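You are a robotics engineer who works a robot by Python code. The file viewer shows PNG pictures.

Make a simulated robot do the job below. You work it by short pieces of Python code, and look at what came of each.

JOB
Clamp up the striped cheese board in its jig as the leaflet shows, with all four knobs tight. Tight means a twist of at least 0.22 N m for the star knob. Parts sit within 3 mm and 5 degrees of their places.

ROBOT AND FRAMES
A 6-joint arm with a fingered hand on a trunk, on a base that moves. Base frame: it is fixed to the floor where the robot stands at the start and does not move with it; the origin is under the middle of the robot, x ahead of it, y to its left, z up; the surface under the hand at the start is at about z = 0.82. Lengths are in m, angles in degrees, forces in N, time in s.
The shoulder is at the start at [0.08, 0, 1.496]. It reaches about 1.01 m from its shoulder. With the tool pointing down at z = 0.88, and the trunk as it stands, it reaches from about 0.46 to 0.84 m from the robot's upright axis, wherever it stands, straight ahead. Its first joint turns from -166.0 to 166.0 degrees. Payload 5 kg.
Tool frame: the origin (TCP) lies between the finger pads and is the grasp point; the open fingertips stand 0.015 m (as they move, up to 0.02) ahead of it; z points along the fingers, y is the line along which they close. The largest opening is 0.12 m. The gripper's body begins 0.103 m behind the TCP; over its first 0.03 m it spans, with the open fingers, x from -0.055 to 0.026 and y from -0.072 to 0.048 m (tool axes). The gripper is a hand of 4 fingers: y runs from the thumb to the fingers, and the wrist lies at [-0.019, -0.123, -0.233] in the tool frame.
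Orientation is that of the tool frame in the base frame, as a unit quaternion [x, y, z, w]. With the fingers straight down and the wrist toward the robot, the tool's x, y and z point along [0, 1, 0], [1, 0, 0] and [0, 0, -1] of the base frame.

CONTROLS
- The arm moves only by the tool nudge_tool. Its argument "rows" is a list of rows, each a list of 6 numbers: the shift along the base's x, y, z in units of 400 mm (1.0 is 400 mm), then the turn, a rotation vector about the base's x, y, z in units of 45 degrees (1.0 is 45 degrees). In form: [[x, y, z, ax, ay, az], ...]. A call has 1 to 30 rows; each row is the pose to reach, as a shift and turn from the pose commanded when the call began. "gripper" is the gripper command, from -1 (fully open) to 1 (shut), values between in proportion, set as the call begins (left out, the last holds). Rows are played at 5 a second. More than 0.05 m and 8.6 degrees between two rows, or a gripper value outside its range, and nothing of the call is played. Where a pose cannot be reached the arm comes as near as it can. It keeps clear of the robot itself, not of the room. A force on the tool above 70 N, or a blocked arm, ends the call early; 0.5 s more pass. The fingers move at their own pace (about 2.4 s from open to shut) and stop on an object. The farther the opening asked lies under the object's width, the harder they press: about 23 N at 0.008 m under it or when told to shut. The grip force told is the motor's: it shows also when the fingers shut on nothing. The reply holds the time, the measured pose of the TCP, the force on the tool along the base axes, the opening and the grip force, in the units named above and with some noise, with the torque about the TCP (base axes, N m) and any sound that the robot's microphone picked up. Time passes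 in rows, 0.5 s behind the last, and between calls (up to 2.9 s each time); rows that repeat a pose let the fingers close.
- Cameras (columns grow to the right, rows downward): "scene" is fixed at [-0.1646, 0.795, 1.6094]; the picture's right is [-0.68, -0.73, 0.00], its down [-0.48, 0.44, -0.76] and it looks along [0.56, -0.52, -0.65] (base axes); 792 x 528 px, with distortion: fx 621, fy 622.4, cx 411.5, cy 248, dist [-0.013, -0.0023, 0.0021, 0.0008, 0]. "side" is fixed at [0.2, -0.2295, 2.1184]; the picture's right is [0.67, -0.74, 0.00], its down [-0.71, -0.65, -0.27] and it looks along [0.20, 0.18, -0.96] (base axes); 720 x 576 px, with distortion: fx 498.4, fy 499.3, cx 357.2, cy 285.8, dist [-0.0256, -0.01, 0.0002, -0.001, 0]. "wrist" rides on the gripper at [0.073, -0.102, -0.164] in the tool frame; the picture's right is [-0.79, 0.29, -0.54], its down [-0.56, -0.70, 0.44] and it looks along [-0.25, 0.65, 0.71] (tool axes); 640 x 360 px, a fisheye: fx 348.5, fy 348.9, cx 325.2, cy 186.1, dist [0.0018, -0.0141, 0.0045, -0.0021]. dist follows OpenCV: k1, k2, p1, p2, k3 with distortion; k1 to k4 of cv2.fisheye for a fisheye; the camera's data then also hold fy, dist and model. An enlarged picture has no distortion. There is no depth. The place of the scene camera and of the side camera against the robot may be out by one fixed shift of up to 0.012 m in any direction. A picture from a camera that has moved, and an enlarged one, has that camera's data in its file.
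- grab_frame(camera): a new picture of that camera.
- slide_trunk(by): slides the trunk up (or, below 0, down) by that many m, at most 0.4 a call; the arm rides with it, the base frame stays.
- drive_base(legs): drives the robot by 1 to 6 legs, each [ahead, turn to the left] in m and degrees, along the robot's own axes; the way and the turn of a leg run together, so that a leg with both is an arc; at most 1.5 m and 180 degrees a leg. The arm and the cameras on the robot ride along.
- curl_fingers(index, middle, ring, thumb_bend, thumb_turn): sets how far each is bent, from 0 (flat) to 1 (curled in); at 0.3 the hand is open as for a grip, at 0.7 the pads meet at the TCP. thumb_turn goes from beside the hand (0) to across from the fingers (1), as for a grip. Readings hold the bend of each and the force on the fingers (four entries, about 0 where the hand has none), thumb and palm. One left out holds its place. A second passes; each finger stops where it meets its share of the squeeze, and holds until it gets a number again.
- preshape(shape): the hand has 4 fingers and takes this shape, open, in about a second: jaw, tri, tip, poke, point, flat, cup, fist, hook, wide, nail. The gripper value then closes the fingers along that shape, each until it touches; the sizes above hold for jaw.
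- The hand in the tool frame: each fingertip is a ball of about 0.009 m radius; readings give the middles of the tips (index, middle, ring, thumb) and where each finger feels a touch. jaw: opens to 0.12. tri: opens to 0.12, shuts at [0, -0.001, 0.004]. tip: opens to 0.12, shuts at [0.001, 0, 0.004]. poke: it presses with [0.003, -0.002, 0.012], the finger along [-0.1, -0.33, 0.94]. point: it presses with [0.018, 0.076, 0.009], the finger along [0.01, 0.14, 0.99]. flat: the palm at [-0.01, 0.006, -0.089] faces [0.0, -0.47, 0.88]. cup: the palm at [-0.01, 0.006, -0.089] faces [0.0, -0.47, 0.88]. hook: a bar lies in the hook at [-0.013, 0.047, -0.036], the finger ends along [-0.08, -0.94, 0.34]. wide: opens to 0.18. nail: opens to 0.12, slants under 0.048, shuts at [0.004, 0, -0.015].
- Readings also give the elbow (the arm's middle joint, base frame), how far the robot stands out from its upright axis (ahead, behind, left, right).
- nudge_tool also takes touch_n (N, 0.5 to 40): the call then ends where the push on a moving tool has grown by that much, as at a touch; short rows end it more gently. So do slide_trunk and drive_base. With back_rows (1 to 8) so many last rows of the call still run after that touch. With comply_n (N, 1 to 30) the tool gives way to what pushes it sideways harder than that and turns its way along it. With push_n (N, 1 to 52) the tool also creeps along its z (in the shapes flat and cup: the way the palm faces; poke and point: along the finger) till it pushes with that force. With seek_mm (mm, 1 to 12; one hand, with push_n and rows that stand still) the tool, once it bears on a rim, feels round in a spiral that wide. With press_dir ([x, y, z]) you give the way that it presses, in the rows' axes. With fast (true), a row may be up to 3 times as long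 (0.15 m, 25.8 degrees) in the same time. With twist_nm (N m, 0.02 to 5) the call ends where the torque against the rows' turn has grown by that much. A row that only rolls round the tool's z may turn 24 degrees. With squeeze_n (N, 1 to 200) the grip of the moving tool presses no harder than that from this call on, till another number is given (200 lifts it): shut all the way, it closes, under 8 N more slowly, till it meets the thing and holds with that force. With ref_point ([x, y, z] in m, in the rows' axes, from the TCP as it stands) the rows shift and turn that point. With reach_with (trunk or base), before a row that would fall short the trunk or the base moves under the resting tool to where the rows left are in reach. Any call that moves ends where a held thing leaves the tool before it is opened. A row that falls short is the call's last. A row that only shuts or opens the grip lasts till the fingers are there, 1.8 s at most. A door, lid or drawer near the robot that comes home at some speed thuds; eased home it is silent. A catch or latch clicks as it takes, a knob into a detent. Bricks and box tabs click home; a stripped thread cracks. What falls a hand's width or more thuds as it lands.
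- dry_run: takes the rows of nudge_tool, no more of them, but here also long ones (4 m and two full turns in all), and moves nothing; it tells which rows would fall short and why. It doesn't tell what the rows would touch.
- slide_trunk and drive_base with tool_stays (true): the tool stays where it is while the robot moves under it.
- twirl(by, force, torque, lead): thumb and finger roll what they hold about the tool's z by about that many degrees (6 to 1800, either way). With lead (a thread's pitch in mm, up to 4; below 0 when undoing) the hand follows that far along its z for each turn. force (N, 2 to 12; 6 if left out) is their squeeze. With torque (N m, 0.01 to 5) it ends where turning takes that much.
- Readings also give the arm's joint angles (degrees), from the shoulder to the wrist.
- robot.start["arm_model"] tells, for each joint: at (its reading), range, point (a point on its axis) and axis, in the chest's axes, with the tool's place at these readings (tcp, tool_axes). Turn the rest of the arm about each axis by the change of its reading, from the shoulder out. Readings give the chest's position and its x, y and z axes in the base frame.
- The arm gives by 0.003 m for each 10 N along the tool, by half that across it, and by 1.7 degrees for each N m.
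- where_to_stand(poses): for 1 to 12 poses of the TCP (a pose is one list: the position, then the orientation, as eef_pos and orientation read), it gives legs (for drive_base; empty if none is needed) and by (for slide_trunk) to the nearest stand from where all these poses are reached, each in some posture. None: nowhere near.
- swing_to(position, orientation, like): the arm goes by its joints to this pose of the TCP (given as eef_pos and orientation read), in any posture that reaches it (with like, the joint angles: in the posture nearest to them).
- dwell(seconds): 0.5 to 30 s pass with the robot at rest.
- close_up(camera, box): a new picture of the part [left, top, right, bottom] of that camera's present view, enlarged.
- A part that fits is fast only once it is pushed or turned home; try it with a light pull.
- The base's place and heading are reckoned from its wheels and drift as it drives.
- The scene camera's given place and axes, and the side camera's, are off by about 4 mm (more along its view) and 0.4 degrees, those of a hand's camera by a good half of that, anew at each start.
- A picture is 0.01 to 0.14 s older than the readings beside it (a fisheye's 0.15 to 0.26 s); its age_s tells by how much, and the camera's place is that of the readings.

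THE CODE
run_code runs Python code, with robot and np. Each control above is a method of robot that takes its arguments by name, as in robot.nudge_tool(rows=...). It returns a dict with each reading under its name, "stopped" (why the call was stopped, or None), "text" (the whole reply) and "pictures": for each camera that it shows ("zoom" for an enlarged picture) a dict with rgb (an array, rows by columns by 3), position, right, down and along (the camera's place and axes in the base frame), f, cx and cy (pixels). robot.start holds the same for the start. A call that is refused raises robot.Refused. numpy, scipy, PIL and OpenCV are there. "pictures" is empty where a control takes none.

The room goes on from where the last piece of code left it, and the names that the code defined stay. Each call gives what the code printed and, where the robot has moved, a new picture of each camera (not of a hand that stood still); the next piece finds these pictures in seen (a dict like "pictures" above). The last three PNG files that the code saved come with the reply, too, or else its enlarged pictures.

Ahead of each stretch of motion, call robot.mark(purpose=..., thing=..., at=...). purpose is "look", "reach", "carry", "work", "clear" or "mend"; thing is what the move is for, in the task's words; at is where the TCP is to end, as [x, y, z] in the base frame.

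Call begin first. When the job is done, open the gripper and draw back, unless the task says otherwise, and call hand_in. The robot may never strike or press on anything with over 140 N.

Request:
begin()

```text
The code runs in /workdir/runs/start0.
time: 0.0
eef_pos: [0.5624, 0.4415, 1.1206]
orientation: [0.707, 0.707, 0.0, 0.0]
contact_force: [0.0, -0.6, -0.7]
wrist_torque: [0.01, 0.03, -0.01]
finger_gap: 0.1196
grasp_force: 0.0
shape: jaw
bend: [0.3, 0.3, 0.3, 0.3, 0.97]
finger forces: [0.0, 0.0, 0.1, 0.0, 0.0, 0.0]
fingertips: [[0.0075, 0.0672, 0.004], [-0.0143, 0.0692, 0.0051], [-0.036, 0.0687, 0.0], [0.0005, -0.0685, 0.0022]]
joint angles: [-49.7, 34.0, 0.0, 93.0, -27.7, -99.8, 38.2]
elbow: [0.247, 0.1987, 1.1805]
trunk travel left (down, up): [-0.775, 0.065]
robot x, y, heading: [0.0016, -0.0017, 0.1]
stands out: [0.654, 0.296, 0.533, 0.338]
chest position: [0.0001, -0.0004, 1.4943]
chest axes: [[1.0, 0.0, -0.0001], [0.0, 1.0, -0.0002], [0.0001, 0.0002, 1.0]]
at 0 s; pictures: scene, wrist, side
```

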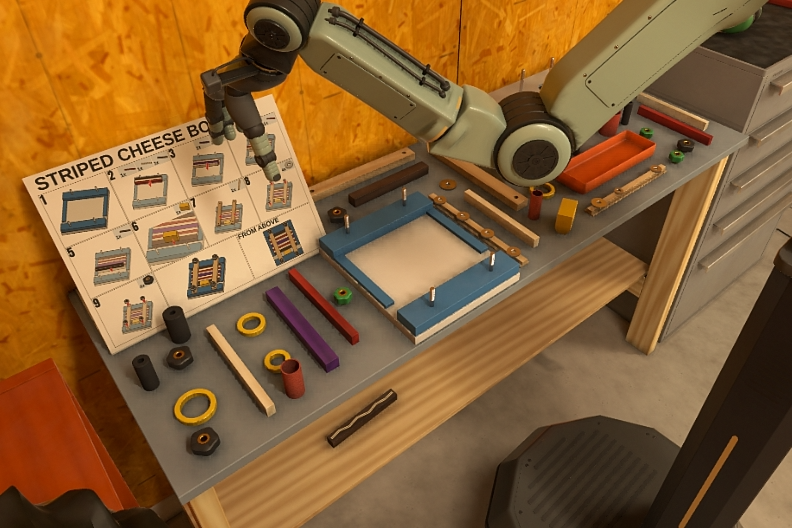

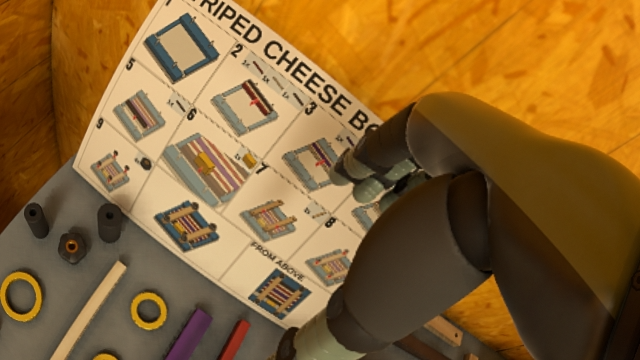

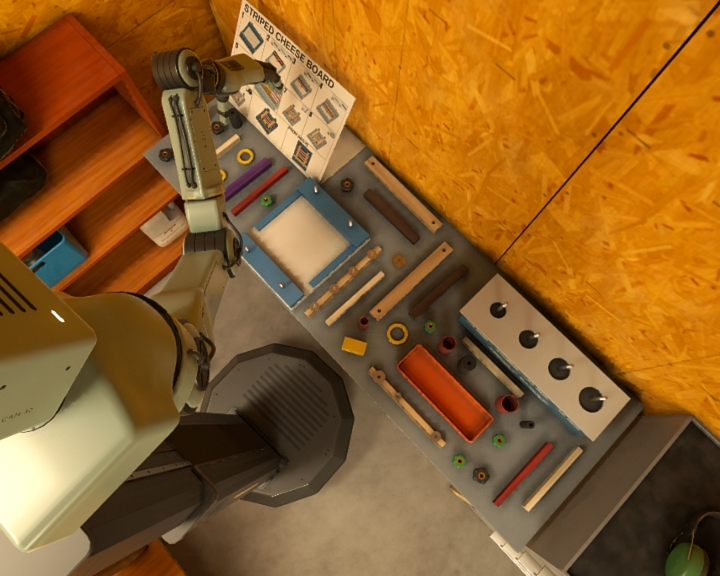

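```python
from PIL import Image
import cv2
print(robot.start.keys())
print(robot.start['arm_model'])
def save(p,name):
    Image.fromarray(p['rgb']).save(name)
r=robot.close_up(camera='scene',box=[20,90,340,360])
print(r.keys(), r['pictures']['zoom']['rgb'].shape, {k:v for k,v in r['pictures']['zoom'].items() if k!='rgb'})
save(r['pictures']['zoom'],'a.png')
r=robot.close_up(camera='wrist',box=[60,0,400,340])
save(r['pictures']['zoom'],'b.png')
r=robot.close_up(camera='side',box=[215,0,365,190])
save(r['pictures']['zoom'],'c.png')
```

```text
dict_keys(['stopped', 'text', 'time', 'eef_pos', 'orientation', 'contact_force', 'wrist_torque', 'finger_gap', 'grasp_force', 'shape', 'bend', 'finger forces', 'fingertips', 'joint angles', 'elbow', 'trunk travel left (down, up)', 'robot x, y, heading', 'stands out', 'chest position', 'chest axes', 'pictures', 'arm_model'])
{'at': [-49.68, 33.99, 0.0, 93.0, -27.74, -99.76, 38.17], 'range': [[-164.0, 164.0], [-66.0, 124.0], [0.0, 0.0], [2.0, 147.0], [-164.0, 164.0], [-115.0, 115.0], [-172.0, 172.0]], 'point': [[0.0799, -0.0002, 0.1051], [0.0799, -0.0002, 0.0001], [0.1241, 0.0518, -0.1012], [0.2479, 0.1978, -0.3158], [0.3192, 0.2818, -0.2812], [0.4386, 0.4226, -0.1421], [0.4808, 0.4226, -0.1981]], 'axis': [[0.0001, 0.0002, -1.0], [0.7625, -0.647, 0.0], [0.0, 0.0, 0.0], [0.7625, -0.647, 0.0], [0.5168, 0.6089, 0.6018], [0.4936, -0.7863, 0.3717], [0.6018, 0.0003, -0.7986]], 'slides': [False, False, False, False, False, False, False], 'tcp': [0.5616, 0.4421, -0.3751], 'tool_axes': [[0.0, 1.0, 0.0004], [1.0, 0.0, 0.0], [0.0, 0.0004, -1.0]]}
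dict_keys(['stopped', 'text', '1.93 times; it has an f, cx and cy of its own', 'pictures']) (524, 792, 3) {'position': array([-0.1646,  0.795 ,  1.6094]), 'right': array([-0.6785, -0.7346,  0.    ]), 'down': array([-0.4774,  0.441 , -0.76  ]), 'along': array([ 0.5583, -0.5157, -0.6499]), 'f': 1197.7, 'cx': 828.3, 'cy': 307.8, 'age_s': 0.072}
at 0 s; pictures: a.png, b.png, c.png
```

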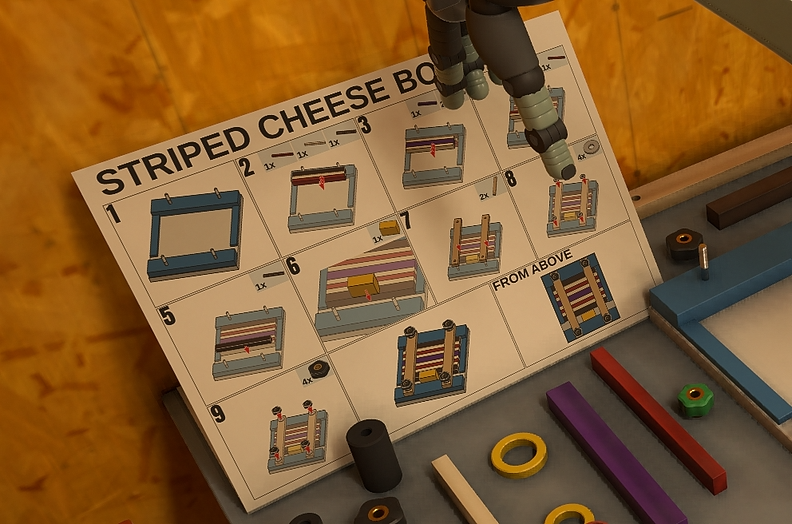

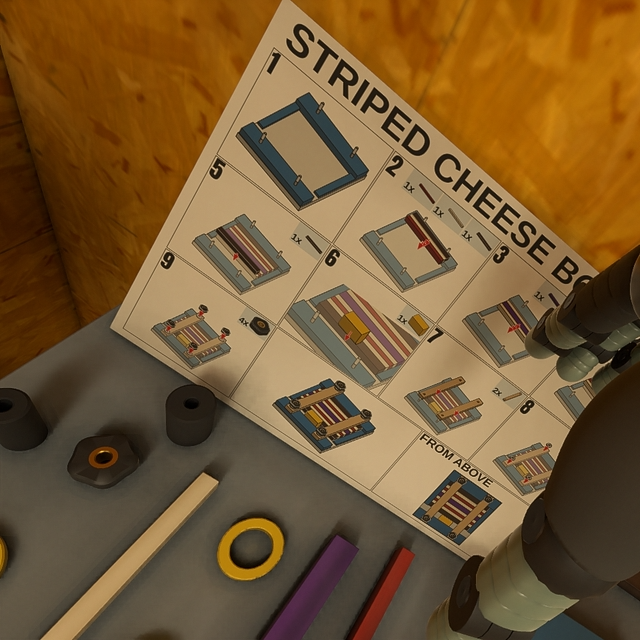

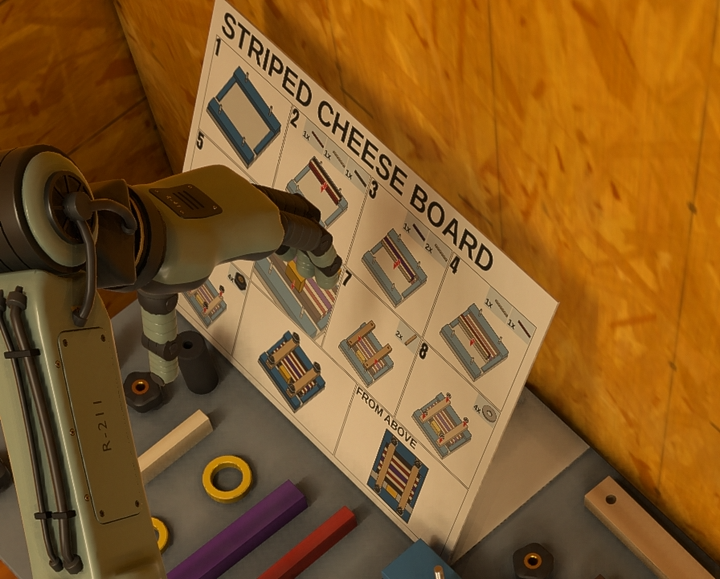

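```python
def zoom(cam,box,name=None):
    r=robot.close_up(camera=cam,box=[float(b) for b in box])
    p=r['pictures']['zoom']
    if name: save(p,name)
    return p
zoom('scene',[100,135,232,223],'a.png')
zoom('scene',[165,112,297,200],'b.png')
zoom('scene',[115,185,247,273],'c.png')
```

```text
at 0 s; pictures: a.png, b.png, c.png
```

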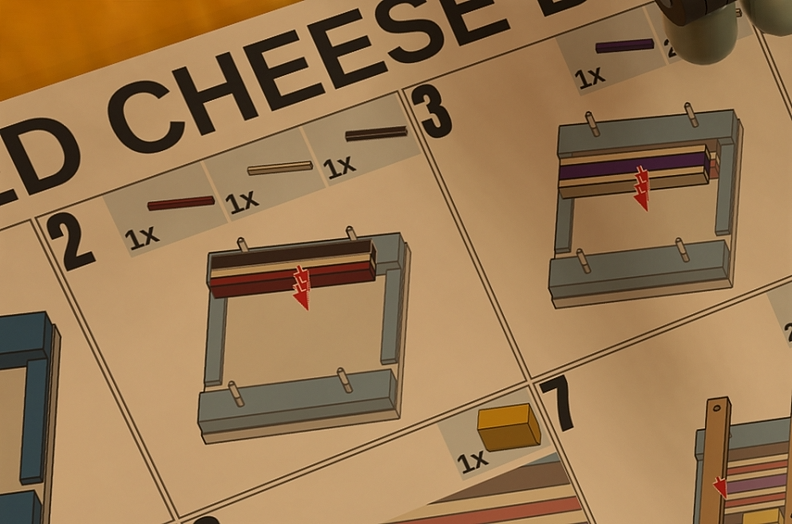

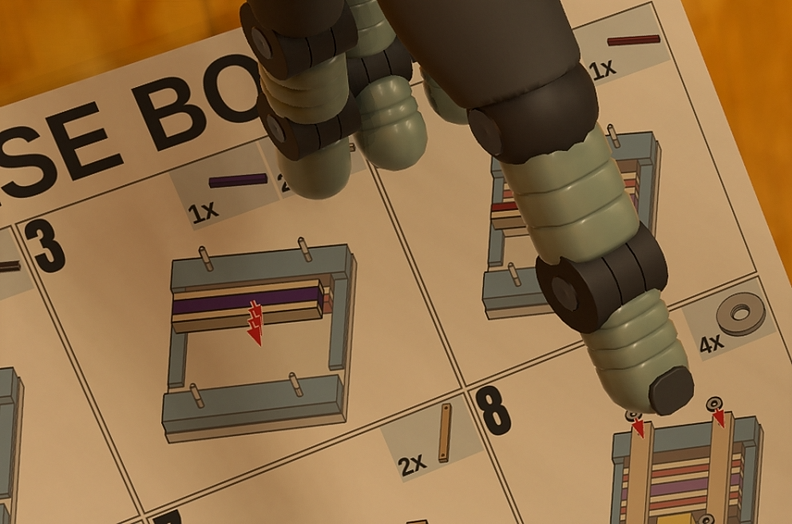

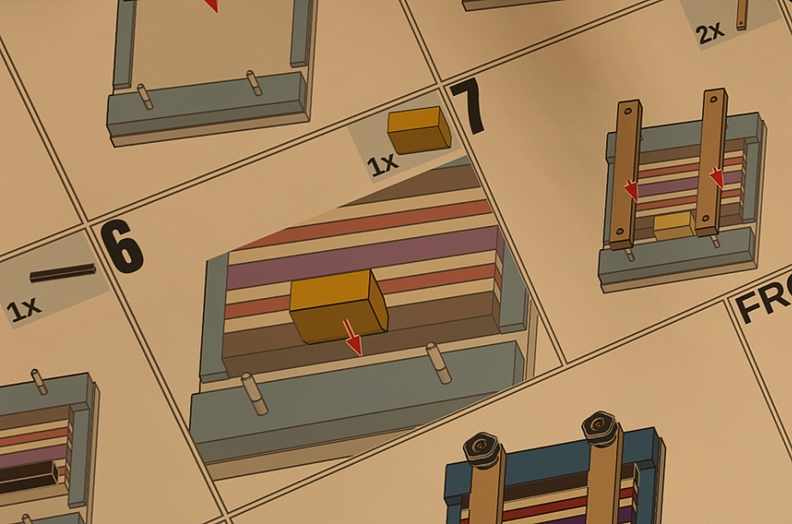

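```python
zoom('wrist',[200,35,310,145],'a.png')
zoom('wrist',[235,230,330,325],'b.png')
zoom('side',[270,50,360,140],'c.png')
```

```text
at 0 s; pictures: a.png, b.png, c.png
```

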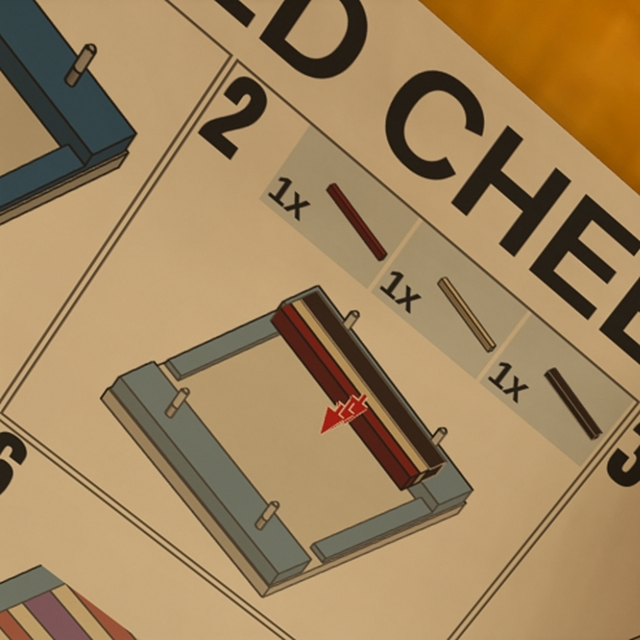

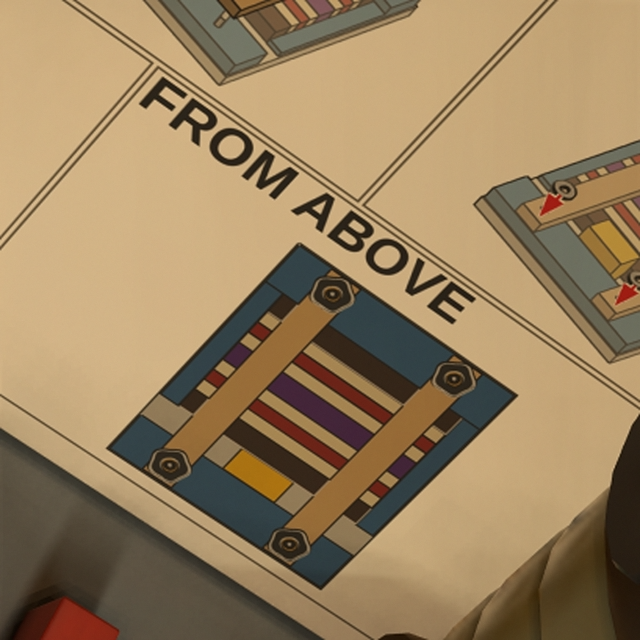

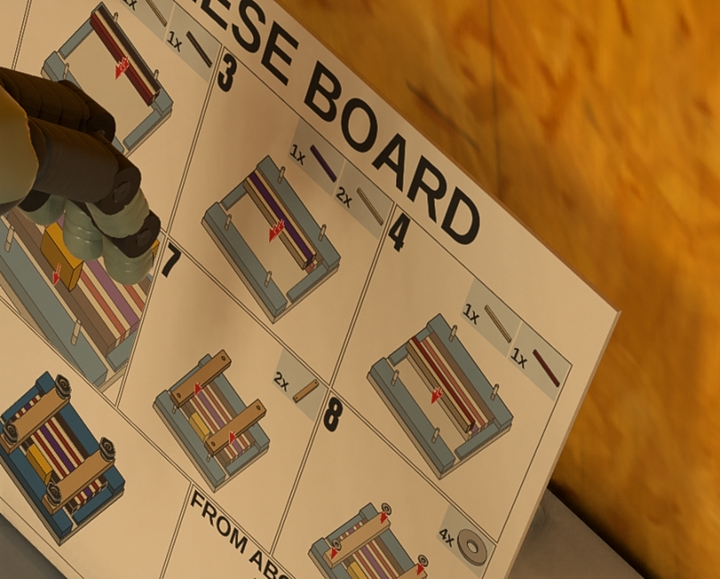

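```python
zoom('side',[220,150,400,330],'a.png')
zoom('side',[330,220,510,400],'b.png')
zoom('side',[400,340,620,540],'c.png')
```

```text
at 0 s; pictures: a.png, b.png, c.png
```

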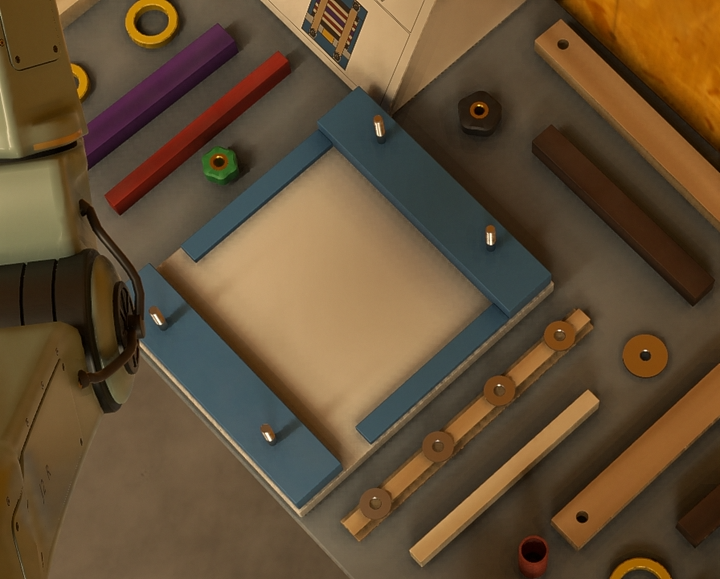

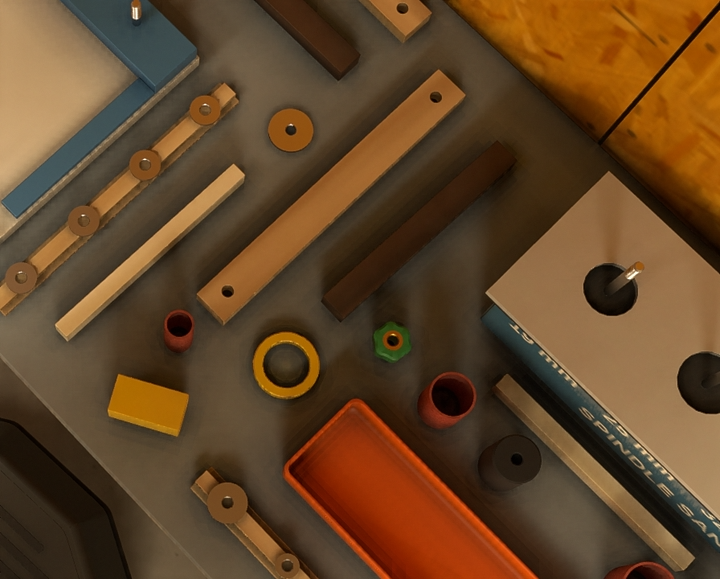

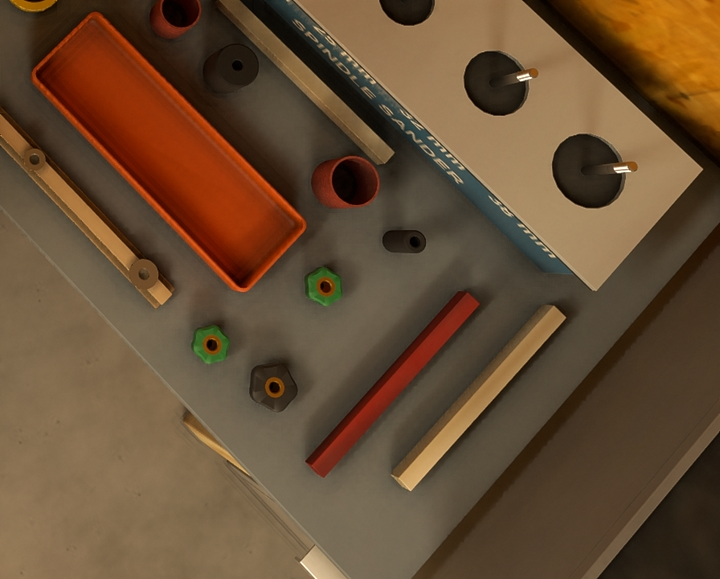

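```python
zoom('scene',[110,270,410,470],'a.png')
zoom('scene',[300,140,600,340],'b.png')
zoom('scene',[490,50,760,230],'c.png')
```

```text
at 0 s; pictures: a.png, b.png, c.png
```

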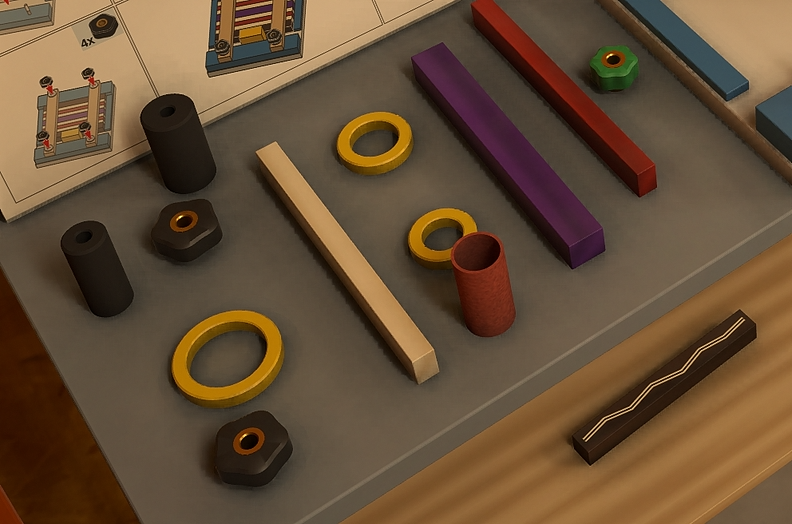

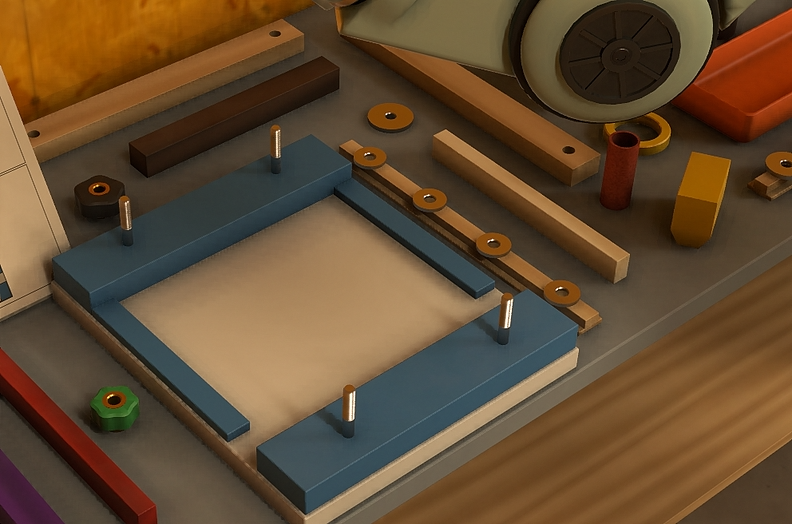

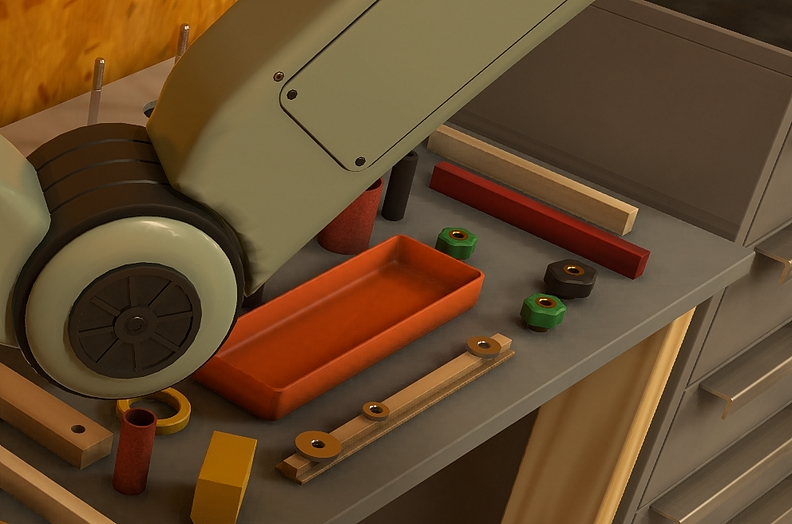

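```python
Z={}
Z['s_jig']=zoom('side',[235,170,375,315],'a.png')
Z['c_jig']=zoom('scene',[310,180,550,350],'b.png')
Z['c_wedge']=zoom('scene',[520,170,620,250],'c.png')
for k,p in Z.items(): print(k,{a:b for a,b in p.items() if a!='rgb'},p['rgb'].shape)
for k,p in robot.start['pictures'].items(): print(k,{a:b for a,b in p.items() if a!='rgb'},p['rgb'].shape)
```

```text
s_jig {'position': array([ 0.2   , -0.2295,  2.1184]), 'right': array([ 0.6731, -0.7396,  0.    ]), 'down': array([-0.7127, -0.6486, -0.2672]), 'along': array([ 0.1976,  0.1798, -0.9636]), 'f': 1987.8, 'cx': 568.6, 'cy': 462.1, 'age_s': 0.052} (579, 720, 3)
c_jig {'position': array([-0.1646,  0.795 ,  1.6094]), 'right': array([-0.6785, -0.7346,  0.    ]), 'down': array([-0.4774,  0.441 , -0.76  ]), 'along': array([ 0.5583, -0.5157, -0.6499]), 'f': 1916.4, 'cx': 338.8, 'cy': 209.6, 'age_s': 0.072} (524, 792, 3)
c_wedge {'position': array([-0.1646,  0.795 ,  1.6094]), 'right': array([-0.6785, -0.7346,  0.    ]), 'down': array([-0.4774,  0.441 , -0.76  ]), 'along': array([ 0.5583, -0.5157, -0.6499]), 'f': 4060.8, 'cx': -641.4, 'cy': 510.6, 'age_s': 0.072} (524, 792, 3)
scene {'position': array([-0.1646,  0.795 ,  1.6094]), 'right': array([-0.6785, -0.7346,  0.    ]), 'down': array([-0.4774,  0.441 , -0.76  ]), 'along': array([ 0.5583, -0.5157, -0.6499]), 'f': 621.0, 'cx': 411.5, 'cy': 248.0, 'fy': 622.4, 'dist': array([-0.013 , -0.0023,  0.0021,  0.0008,  0.    ]), 'model': 'radial', 'age_s': 0.072} (528, 792, 3)
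wrist {'position': array([0.4625, 0.5149, 1.2835]), 'right': array([ 0.2869, -0.7898,  0.5421]), 'down': array([-0.7015, -0.5586, -0.4426]), 'along': array([ 0.6523, -0.2532, -0.7143]), 'f': 348.5, 'cx': 325.2, 'cy': 186.1, 'fy': 348.9, 'dist': array([ 0.0018, -0.0141,  0.0045, -0.0021]), 'model': 'fisheye', 'age_s': 0.187} (360, 640, 3)
side {'position': array([ 0.2   , -0.2295,  2.1184]), 'right': array([ 0.6731, -0.7396,  0.    ]), 'down': array([-0.7127, -0.6486, -0.2672]), 'along': array([ 0.1976,  0.1798, -0.9636]), 'f': 498.4, 'cx': 357.2, 'cy': 285.8, 'fy': 499.3, 'dist': array([-0.0256, -0.01  ,  0.0002, -0.001 ,  0.    ]), 'model': 'radial', 'age_s': 0.052} (576, 720, 3)
at 0 s; pictures: a.png, b.png, c.png
```

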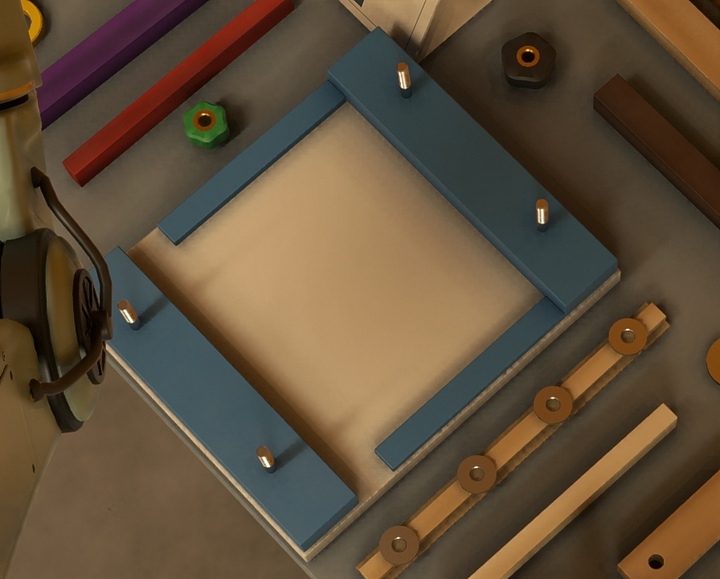

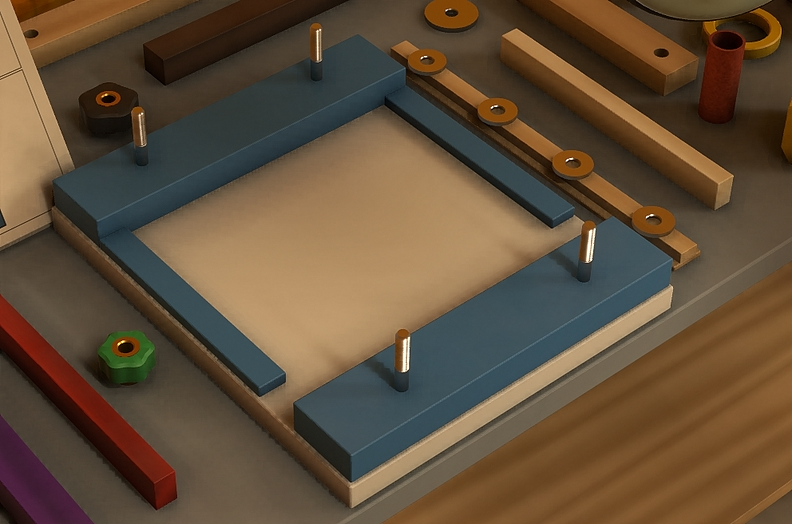

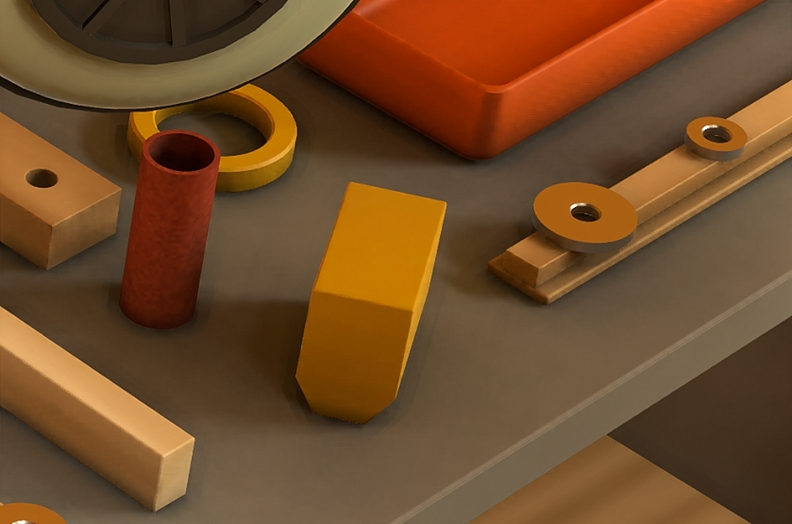

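```python
from scipy.spatial.transform import Rotation as Rot
from scipy.optimize import least_squares
np.set_printoptions(precision=4,suppress=True,linewidth=150)
def ray(p,uv):
    u,v=uv
    if 'model' in p:
        K=np.array([[p['f'],0,p['cx']],[0,p['fy'],p['cy']],[0,0,1.]])
        pt=np.array([[[u,v]]],float)
        if p['model']=='fisheye': x,y=cv2.fisheye.undistortPoints(pt,K,np.array(p['dist'],float))[0,0]
        else: x,y=cv2.undistortPoints(pt,K,np.array(p['dist'],float))[0,0]
    else:
        x,y=(u-p['cx'])/p['f'],(v-p['cy'])/p['f']
    d=x*np.array(p['right'])+y*np.array(p['down'])+np.array(p['along'])
    return np.array(p['position'],float),d/np.linalg.norm(d)
def proj(p,X):
    X=np.atleast_2d(X)-np.array(p['position'])
    c=np.c_[X@np.array(p['right']),X@np.array(p['down']),X@np.array(p['along'])]
    if 'model' in p:
        K=np.array([[p['f'],0,p['cx']],[0,p['fy'],p['cy']],[0,0,1.]])
        if p['model']=='fisheye': uv=cv2.fisheye.projectPoints(c[None],np.zeros(3),np.zeros(3),K,np.array(p['dist'],float))[0][0]
        else: uv=cv2.projectPoints(c,np.zeros(3),np.zeros(3),K,np.array(p['dist'],float))[0][:,0]
        return uv
    return np.c_[c[:,0]/c[:,2]*p['f']+p['cx'],c[:,1]/c[:,2]*p['f']+p['cy']]
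def onz(p,uv,z):
    o,d=ray(p,uv); return o+d*(z-o[2])/d[2]
def tri(*obs):
    A=np.zeros((3,3));b=np.zeros(3);rs=[]
    for p,uv in obs:
        o,d=ray(p,uv);M=np.eye(3)-np.outer(d,d);A+=M;b+=M@o;rs.append((o,M))
    X=np.linalg.solve(A,b)
    return X,[round(float(np.linalg.norm(M@(X-o))),4) for o,M in rs]
S,C=Z['s_jig'],Z['c_jig']
pairs={'farL_back':((378,27),(53,181)),'farL_front':((327,73),(98,222)),'farR_back':((619,265),(358,34)),'farR_front':((566,311),(405,68)),
'nearL_in':((119,246),(293,403)),'nearR_in':((357,499),(623,217)),'nearR_out':((304,547),(672,260)),
'studFL':((402,66),(138,110)),'studFR':((542,203),(316,27)),'studNL':((123,304),(402,333)),'studNR':((263,451),(588,225)),
'railL_out':((159,227),(259,388)),'railL_in':((175,243),(285,374)),'railR_in':((375,449),(553,217)),'railR_out':((393,467),(573,207)),
'w1':((627,336),(427,61)),'w2':((553,404),(497,109)),'w3':((477,473),(572,162)),'w4':((399,545),(653,218)),'knob':((528,56),(108,97)),'green':((205,120),(125,347))}
for k,(a,b) in pairs.items(): print(k,*tri((S,a),(C,b)))
```

```text
farL_back [0.6029 0.3156 0.8691] [0.0044, 0.0044]
farL_front [0.5545 0.318  0.8683] [0.0049, 0.0049]
farR_back [0.5869 0.075  0.8688] [0.007, 0.007]
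farR_front [0.5384 0.0789 0.8693] [0.0068, 0.0068]
nearL_in [0.3678 0.3314 0.8685] [0.004, 0.004]
nearR_in [0.348  0.0895 0.8707] [0.0031, 0.0031]
nearR_out [0.304  0.0942 0.8677] [0.005, 0.005]
studFL [0.5795 0.2656 0.9104] [0.0042, 0.0042]
studFR [0.5704 0.13   0.9104] [0.0047, 0.0047]
studNL [0.3363 0.2822 0.9102] [0.0043, 0.0043]
studNR [0.3275 0.1461 0.91  ] [0.0048, 0.0048]
railL_out [0.3985 0.3282 0.854 ] [0.0048, 0.0048]
railL_in [0.3971 0.3112 0.8545] [0.0043, 0.0043]
railR_in [0.3833 0.1083 0.8585] [0.0047, 0.0047]
railR_out [0.3825 0.0913 0.8571] [0.0046, 0.0046]
w1 [0.5575 0.0409 0.8467] [0.0052, 0.0052]
w2 [0.4883 0.0453 0.8474] [0.0053, 0.0053]
w3 [0.4189 0.05   0.8474] [0.0051, 0.0051]
w4 [0.3488 0.0543 0.8478] [0.0053, 0.0053]
knob [0.6626 0.229  0.8545] [0.0049, 0.0049]
green [0.4754 0.3618 0.8525] [0.004, 0.004]
at 0 s; pictures: none, as the robot has not moved
```

```python
Z['w_left']=zoom('wrist',[0,180,260,360],'a.png')
Z['c_left']=zoom('scene',[120,260,380,433],'b.png')
Z['s_left']=zoom('side',[150,90,300,215],'c.png')
```

```text
at 0 s; pictures: a.png, b.png, c.png
```

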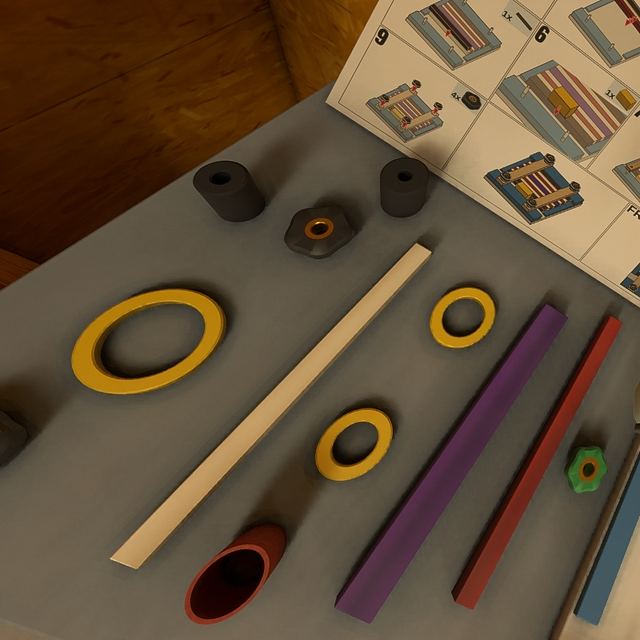

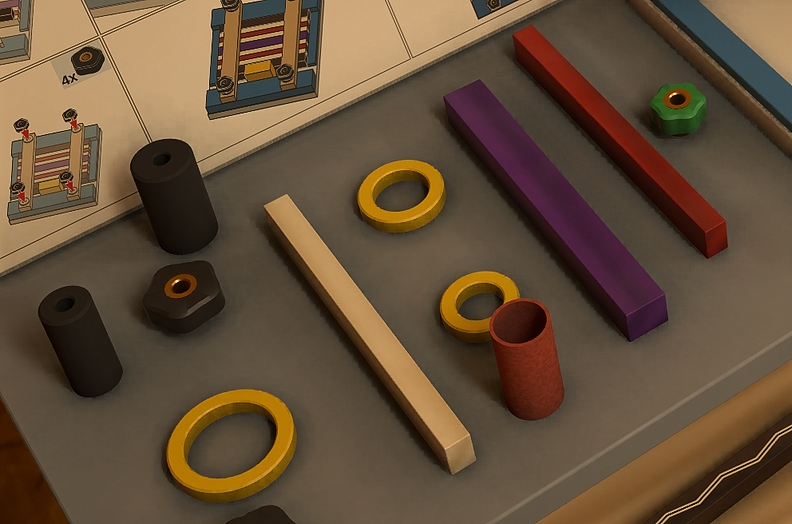

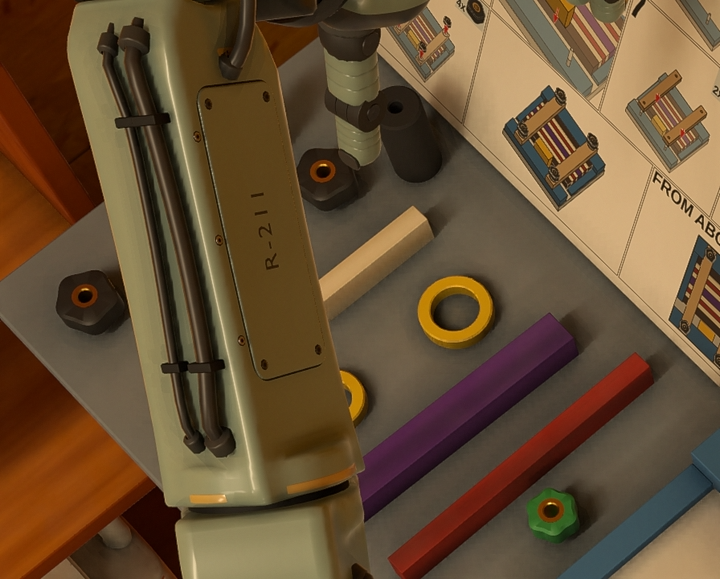

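```python
Z['s_mid']=zoom('side',[335,150,485,360],'a.png')
Z['s_right']=zoom('side',[440,400,600,528],'b.png')
Z['c_right']=zoom('scene',[590,80,740,200],'c.png')
```

```text
at 0 s; pictures: a.png, b.png, c.png
```

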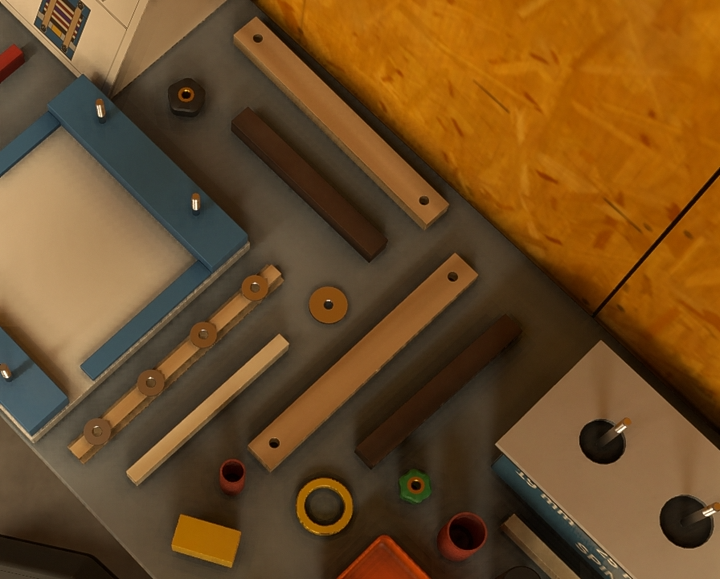

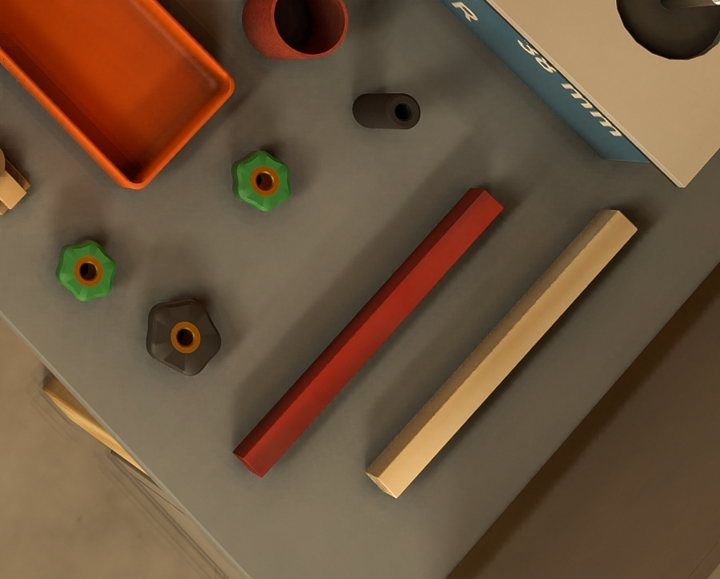

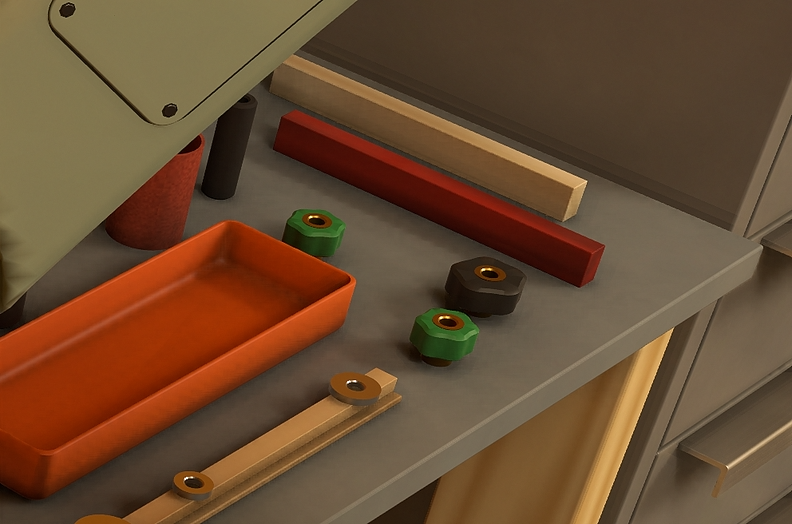

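```python
Z['s_hand']=zoom('side',[195,40,315,136],'a.png')
Z['c_hand']=zoom('scene',[185,105,317,193],'b.png')
Z['c_mid']=zoom('scene',[300,135,560,255],'c.png')
st=robot.start
R0=Rot.from_quat(st['orientation']).as_matrix()
tips=np.array(st['eef_pos'])+np.array(st['fingertips'])@R0.T
print(tips)
print(proj(Z['s_hand'],tips));print(proj(Z['c_hand'],tips))
```

```text
[[0.6296 0.449  1.1166]
 [0.6316 0.4272 1.1155]
 [0.6311 0.4055 1.1206]
 [0.4939 0.442  1.1184]]
[[434.1219 261.8814]
 [476.9633 292.0873]
 [513.0399 316.2314]
 [198.1456 490.2132]]
[[238.6671 235.8025]
 [310.2663 206.7481]
 [380.6127 161.4003]
 [556.1916 439.2553]]
at 0 s; pictures: a.png, b.png, c.png
```

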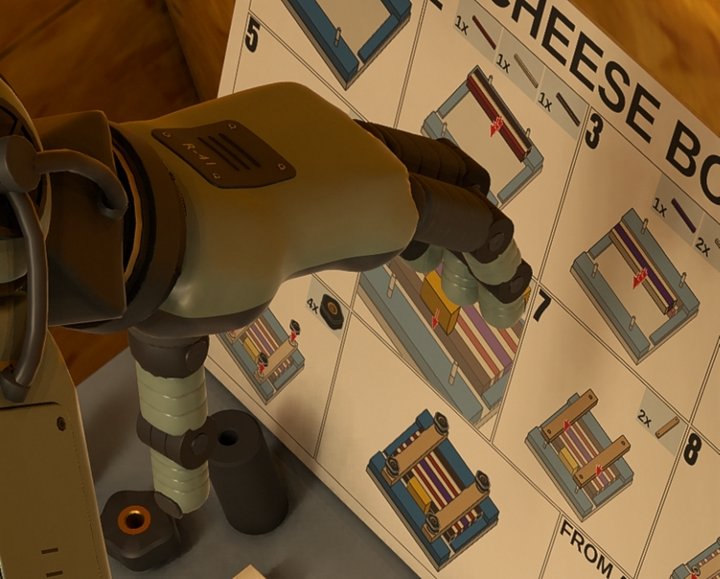

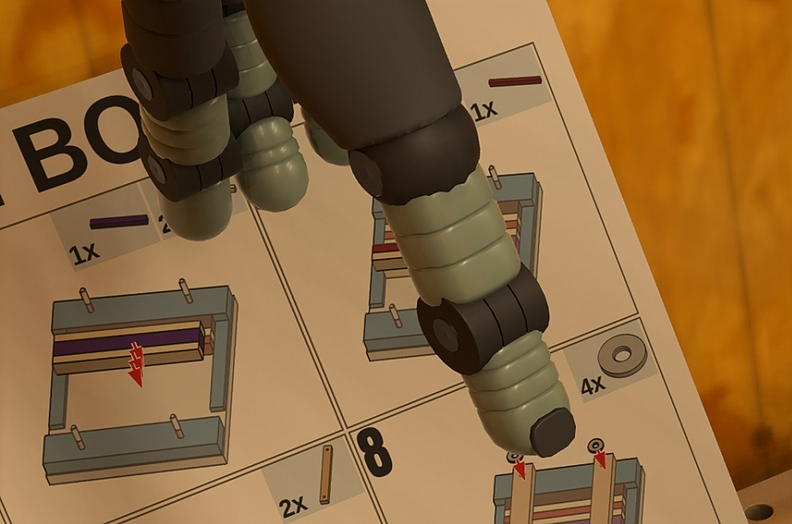

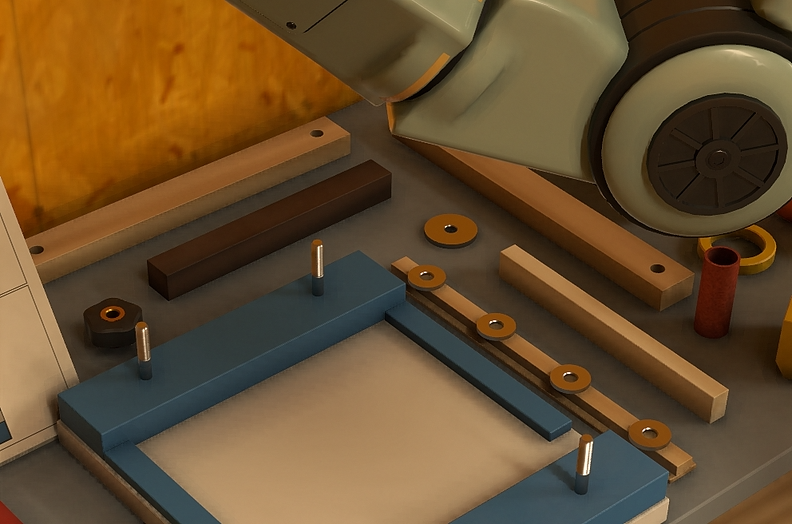

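```python
def camof(k): return {'s':'side','c':'scene','w':'wrist'}[k[0]]
OBS={}
def ob(name,**kw):
    OBS.setdefault(name,[]).extend([(k,np.array(v,float)) for k,v in kw.items()])
for k,(a,b) in pairs.items():
    if k in('farR_back','farR_front','nearR_in','railR_in','railR_out'): continue
    ob(k,s_jig=a,c_jig=b)
ob('green',w_left=(589,469),c_left=(678,99),s_left=(551,510))
ob('knobL2',w_left=(320,229),c_left=(181,286),s_left=(322,171))
ob('drum1',w_left=(404.5,176),c_left=(162,159),s_left=(395,108))
ob('drum2',w_left=(220,178),c_left=(64,303))
ob('ring1',w_left=(463,317),c_left=(401,191),s_left=(455,309))
ob('ring2',w_left=(354,444),c_left=(481,299))
ob('ring3',w_left=(148,341),c_left=(231,440))
ob('sleeve',w_left=(228,584),c_left=(520,322))
ob('mapL_a',w_left=(417,243),c_left=(264,203),s_left=(414,206))
ob('mapL_b',w_left=(432,252),c_left=(287,194),s_left=(428,220))
ob('mapL_c',w_left=(110,558),c_left=(445,447))
ob('mapL_d',w_left=(136,569),c_left=(470,434))
ob('pur_a',w_left=(544,304),c_left=(444,96),s_left=(550,313))
ob('pur_b',w_left=(568,318),c_left=(479,80),s_left=(574,337))
ob('pur_c',w_left=(334,604),c_left=(627,314))
ob('pur_d',w_left=(370,624),c_left=(665,292))
ob('red_a',w_left=(609,315),c_left=(513,35),s_left=(636,353))
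ob('red_b',w_left=(621,322),c_left=(533,26),s_left=(649,367))
ob('red_c',w_left=(454,600),c_left=(705,233))
ob('red_d',w_left=(473,610),c_left=(727,221))
ob('knobR',s_right=(185,338),c_right=(489,273))
ob('greenR1',s_right=(88,271),c_right=(448,321))
ob('greenR2',s_right=(265,180),c_right=(316,221))
ob('caulA_h1',s_mid=(257.5,38),c_mid=(37,250))
ob('caulA_h2',s_mid=(424,200.5),c_mid=(317,133))
ob('caulB_h1',s_mid=(274,443),c_mid=(658,268.5))
ob('bigw',s_mid=(328,304.5),c_mid=(450.5,229.5))
ob('sleeve2',s_mid=(232,472),c_mid=(722,257))
KN=[('c_hand',(197,205),tips[0]),('c_hand',(274,178),tips[1]),('c_hand',(525,411),tips[3]),('s_hand',(183,487),tips[3]),('s_hand',(501,303),tips[2]),('s_hand',(463,280),tips[1])]
def corr(p,x):
    q=dict(p);R=Rot.from_rotvec(x[3:6]).as_matrix()
    q['position']=np.array(p['position'])+x[:3]
    for a in('right','down','along'): q[a]=R@np.array(p[a])
    return q
names=list(OBS)
X0=np.array([tri(*[(Z[k],uv) for k,uv in OBS[n]])[0] for n in names])
ci={'side':0,'scene':1,'wrist':2}
def res(x):
    cs=x[:18].reshape(3,6);X=x[18:].reshape(-1,3);r=[]
    P={k:corr(Z[k],cs[ci[camof(k)]]) for k in Z}
    for n,Xi in zip(names,X):
        for k,uv in OBS[n]: r+=list((proj(P[k],Xi)[0]-uv)/1.2)
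    for k,uv,Xk in KN: r+=list((proj(P[k],Xk)[0]-uv)/4)
    for i in(0,1): r+=list(cs[i,:3]/0.008)+list(cs[i,3:]/np.radians(.35))
    r+=list((cs[0,:3]-cs[1,:3])/0.008)
    r+=list(cs[2,:3]/0.002)+list(cs[2,3:]/np.radians(.2))
    I={n:X[i] for i,n in enumerate(names)}
    for grp in (['studFL','studFR','studNL','studNR'],['w1','w2','w3','w4'],['knob','knobL2','knobR'],['green','greenR1','greenR2'],['caulA_h1','caulA_h2','caulB_h1'],['mapL_a','mapL_b','mapL_c','mapL_d','pur_a','pur_b','pur_c','pur_d','red_a','red_b','red_c','red_d']):
        zz=np.array([I[n][2] for n in grp]);r+=list((zz-zz.mean())/0.0004)
    return np.array(r)
sol=least_squares(res,np.r_[np.zeros(18),X0.ravel()],loss='soft_l1',x_scale=0.001)
cs=sol.x[:18].reshape(3,6);print(cs[:,:3]*1000,np.degrees(cs[:,3:]),np.sqrt(np.mean(sol.fun**2)))
PT={n:X for n,X in zip(names,sol.x[18:].reshape(-1,3))}
for n in names: print(n,PT[n])
CC={'side':cs[0].copy(),'scene':cs[1].copy()}
def cz(k): return corr(Z[k],cs[ci[camof(k)]])
for k,uv,Xk in KN: print(k,proj(cz(k),Xk)[0]-uv)
```

```text
[[ 1.2169 -1.2684 -5.795 ]
 [-2.0105 -3.6422 -4.882 ]
 [-0.3226  0.2882 -0.7121]] [[-0.0561 -0.0307 -0.109 ]
 [ 0.3351  0.1105 -0.3625]
 [ 0.0133 -0.0109 -0.0532]] 0.3893099511319907
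farL_back [0.6034 0.3113 0.8583]
farL_front [0.555  0.314  0.8574]
nearL_in [0.3677 0.3282 0.8573]
nearR_out [0.3026 0.0909 0.8553]
studFL [0.5798 0.2612 0.8992]
studFR [0.5699 0.1254 0.8991]
studNL [0.3359 0.279  0.8991]
studNR [0.3262 0.1428 0.899 ]
railL_out [0.3987 0.3251 0.8427]
railL_in [0.397  0.3079 0.8431]
w1 [0.5567 0.0364 0.8347]
w2 [0.4875 0.0409 0.8348]
w3 [0.4178 0.0461 0.8348]
w4 [0.3475 0.0507 0.8348]
knob [0.6632 0.2243 0.8426]
green [0.4755 0.3581 0.842 ]
knobL2 [0.5437 0.631  0.8425]
drum1 [0.5953 0.6055 0.879 ]
drum2 [0.538  0.6859 0.8797]
ring1 [0.5354 0.507  0.828 ]
ring2 [0.4392 0.5185 0.8301]
ring3 [0.4498 0.6564 0.8294]
sleeve [0.3764 0.5292 0.8783]
mapL_a [0.5663 0.571  0.8407]
mapL_b [0.5651 0.5578 0.8405]
mapL_c [0.3661 0.5858 0.8408]
mapL_d [0.3648 0.5725 0.8406]
pur_a [0.57   0.4542 0.8406]
pur_b [0.5682 0.4312 0.8405]
pur_c [0.3716 0.4736 0.8406]
pur_d [0.3686 0.4501 0.8408]
red_a [0.5864 0.3953 0.8405]
red_b [0.585  0.3822 0.8406]
red_c [0.3871 0.4095 0.8405]
red_d [0.3855 0.3953 0.8405]
knobR [ 0.3131 -0.5354  0.8425]
greenR1 [ 0.3041 -0.4749  0.8422]
greenR2 [ 0.407  -0.5174  0.8421]
caulA_h1 [0.7616 0.2147 0.8376]
caulA_h2 [ 0.7389 -0.029   0.8376]
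caulB_h1 [ 0.4517 -0.0825  0.8376]
bigw [ 0.5958 -0.0273  0.823 ]
sleeve2 [ 0.3981 -0.0765  0.8781]
c_hand [4.5304 2.5558]
c_hand [-0.3341  0.077 ]
c_hand [-3.9199 -1.7309]
s_hand [ 0.3236 -5.5349]
s_hand [-1.1646  3.3782]
s_hand [0.5759 2.2124]
at 0 s; pictures: none, as the robot has not moved
```

```python
from PIL import ImageDraw
from scipy.ndimage import map_coordinates, gaussian_filter
BASE={k:robot.start['pictures'][k] for k in('side','scene')}
def look(cam,X,half=0.05,name=None):
    b=corr(BASE[cam],CC[cam]); X=np.array(X,float)
    uv=proj(b,X)[0]; d=np.linalg.norm(X-b['position'])
    H,W=b['rgb'].shape[:2]
    hh=max(half/d*b['f'],H/12); hw=hh*W/H
    box=[max(0,uv[0]-hw),max(0,uv[1]-hh),min(W,uv[0]+hw),min(H,uv[1]+hh)]
    p=corr(zoom(cam,box,name),CC[cam]); return p
def ortho(p,z,c,size,yaw=0,res=0.0003,grid=0.01,gain=1.0,label=True):
    # picture up = +u (yaw direction), picture left = +v
    su,sv=size if np.ndim(size) else (size,size)
    nu,nv=int(su/res),int(sv/res)
    a=np.radians(yaw);eu=np.array([np.cos(a),np.sin(a),0]);ev=np.array([-np.sin(a),np.cos(a),0])
    U,V=np.meshgrid((nu/2-np.arange(nu))*res,(nv/2-np.arange(nv))*res,indexing='ij')
    X=np.array([c[0],c[1],z])+U[...,None]*eu+V[...,None]*ev
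    uv=proj(p,X.reshape(-1,3)).reshape(nu,nv,2).astype(np.float32)
    im=cv2.remap(p['rgb'],uv[...,0],uv[...,1],cv2.INTER_CUBIC)
    im=(255*np.clip(im/255.*gain,0,1)**0.8).astype(np.uint8)
    if grid:
        ov=im.copy()
        for k in range(-60,61):
            r=int(round(nu/2-k*grid/res));cc=int(round(nv/2-k*grid/res))
            col=(0,255,255) if k else (255,255,255)
            if 0<=r<nu: cv2.line(ov,(0,r),(nv,r),col,1)
            if 0<=cc<nv: cv2.line(ov,(cc,0),(cc,nu),col,1)
        im=cv2.addWeighted(ov,0.3,im,0.7,0)
        if label:
          for k in range(-60,61,2 if grid/res<30 else 1):
            r=int(round(nu/2-k*grid/res));cc=int(round(nv/2-k*grid/res))
            if 0<=r<nu: cv2.putText(im,'%d'%round(k*grid*1000),(0,r+4),0,0.35,(255,255,255))
            if 0<=cc<nv: cv2.putText(im,'%d'%round(k*grid*1000),(cc-8,10),0,0.35,(255,255,255))
    return im
def sv(im,name): Image.fromarray(im).save(name)
studs=np.array([PT[k] for k in('studFL','studFR','studNL','studNR')])
JC=studs.mean(0); d=(studs[0]+studs[1]-studs[2]-studs[3])/2; JY=np.degrees(np.arctan2(d[1],d[0]))
print(JC,JY,np.linalg.norm(d),np.linalg.norm(studs[0]-studs[1]),np.linalg.norm(studs[2]-studs[3]))
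sv(ortho(cz('s_jig'),0.8575,JC,(0.32,0.28),JY,res=0.00033),'a.png')
sv(ortho(cz('c_jig'),0.8575,JC,(0.32,0.28),JY,res=0.00033),'b.png')
```

```text
[0.453  0.2021 0.8991] -4.124473270911162 0.24447703928801504 0.13616135257560683 0.13649617844043507
at 0 s; pictures: a.png, b.png
```

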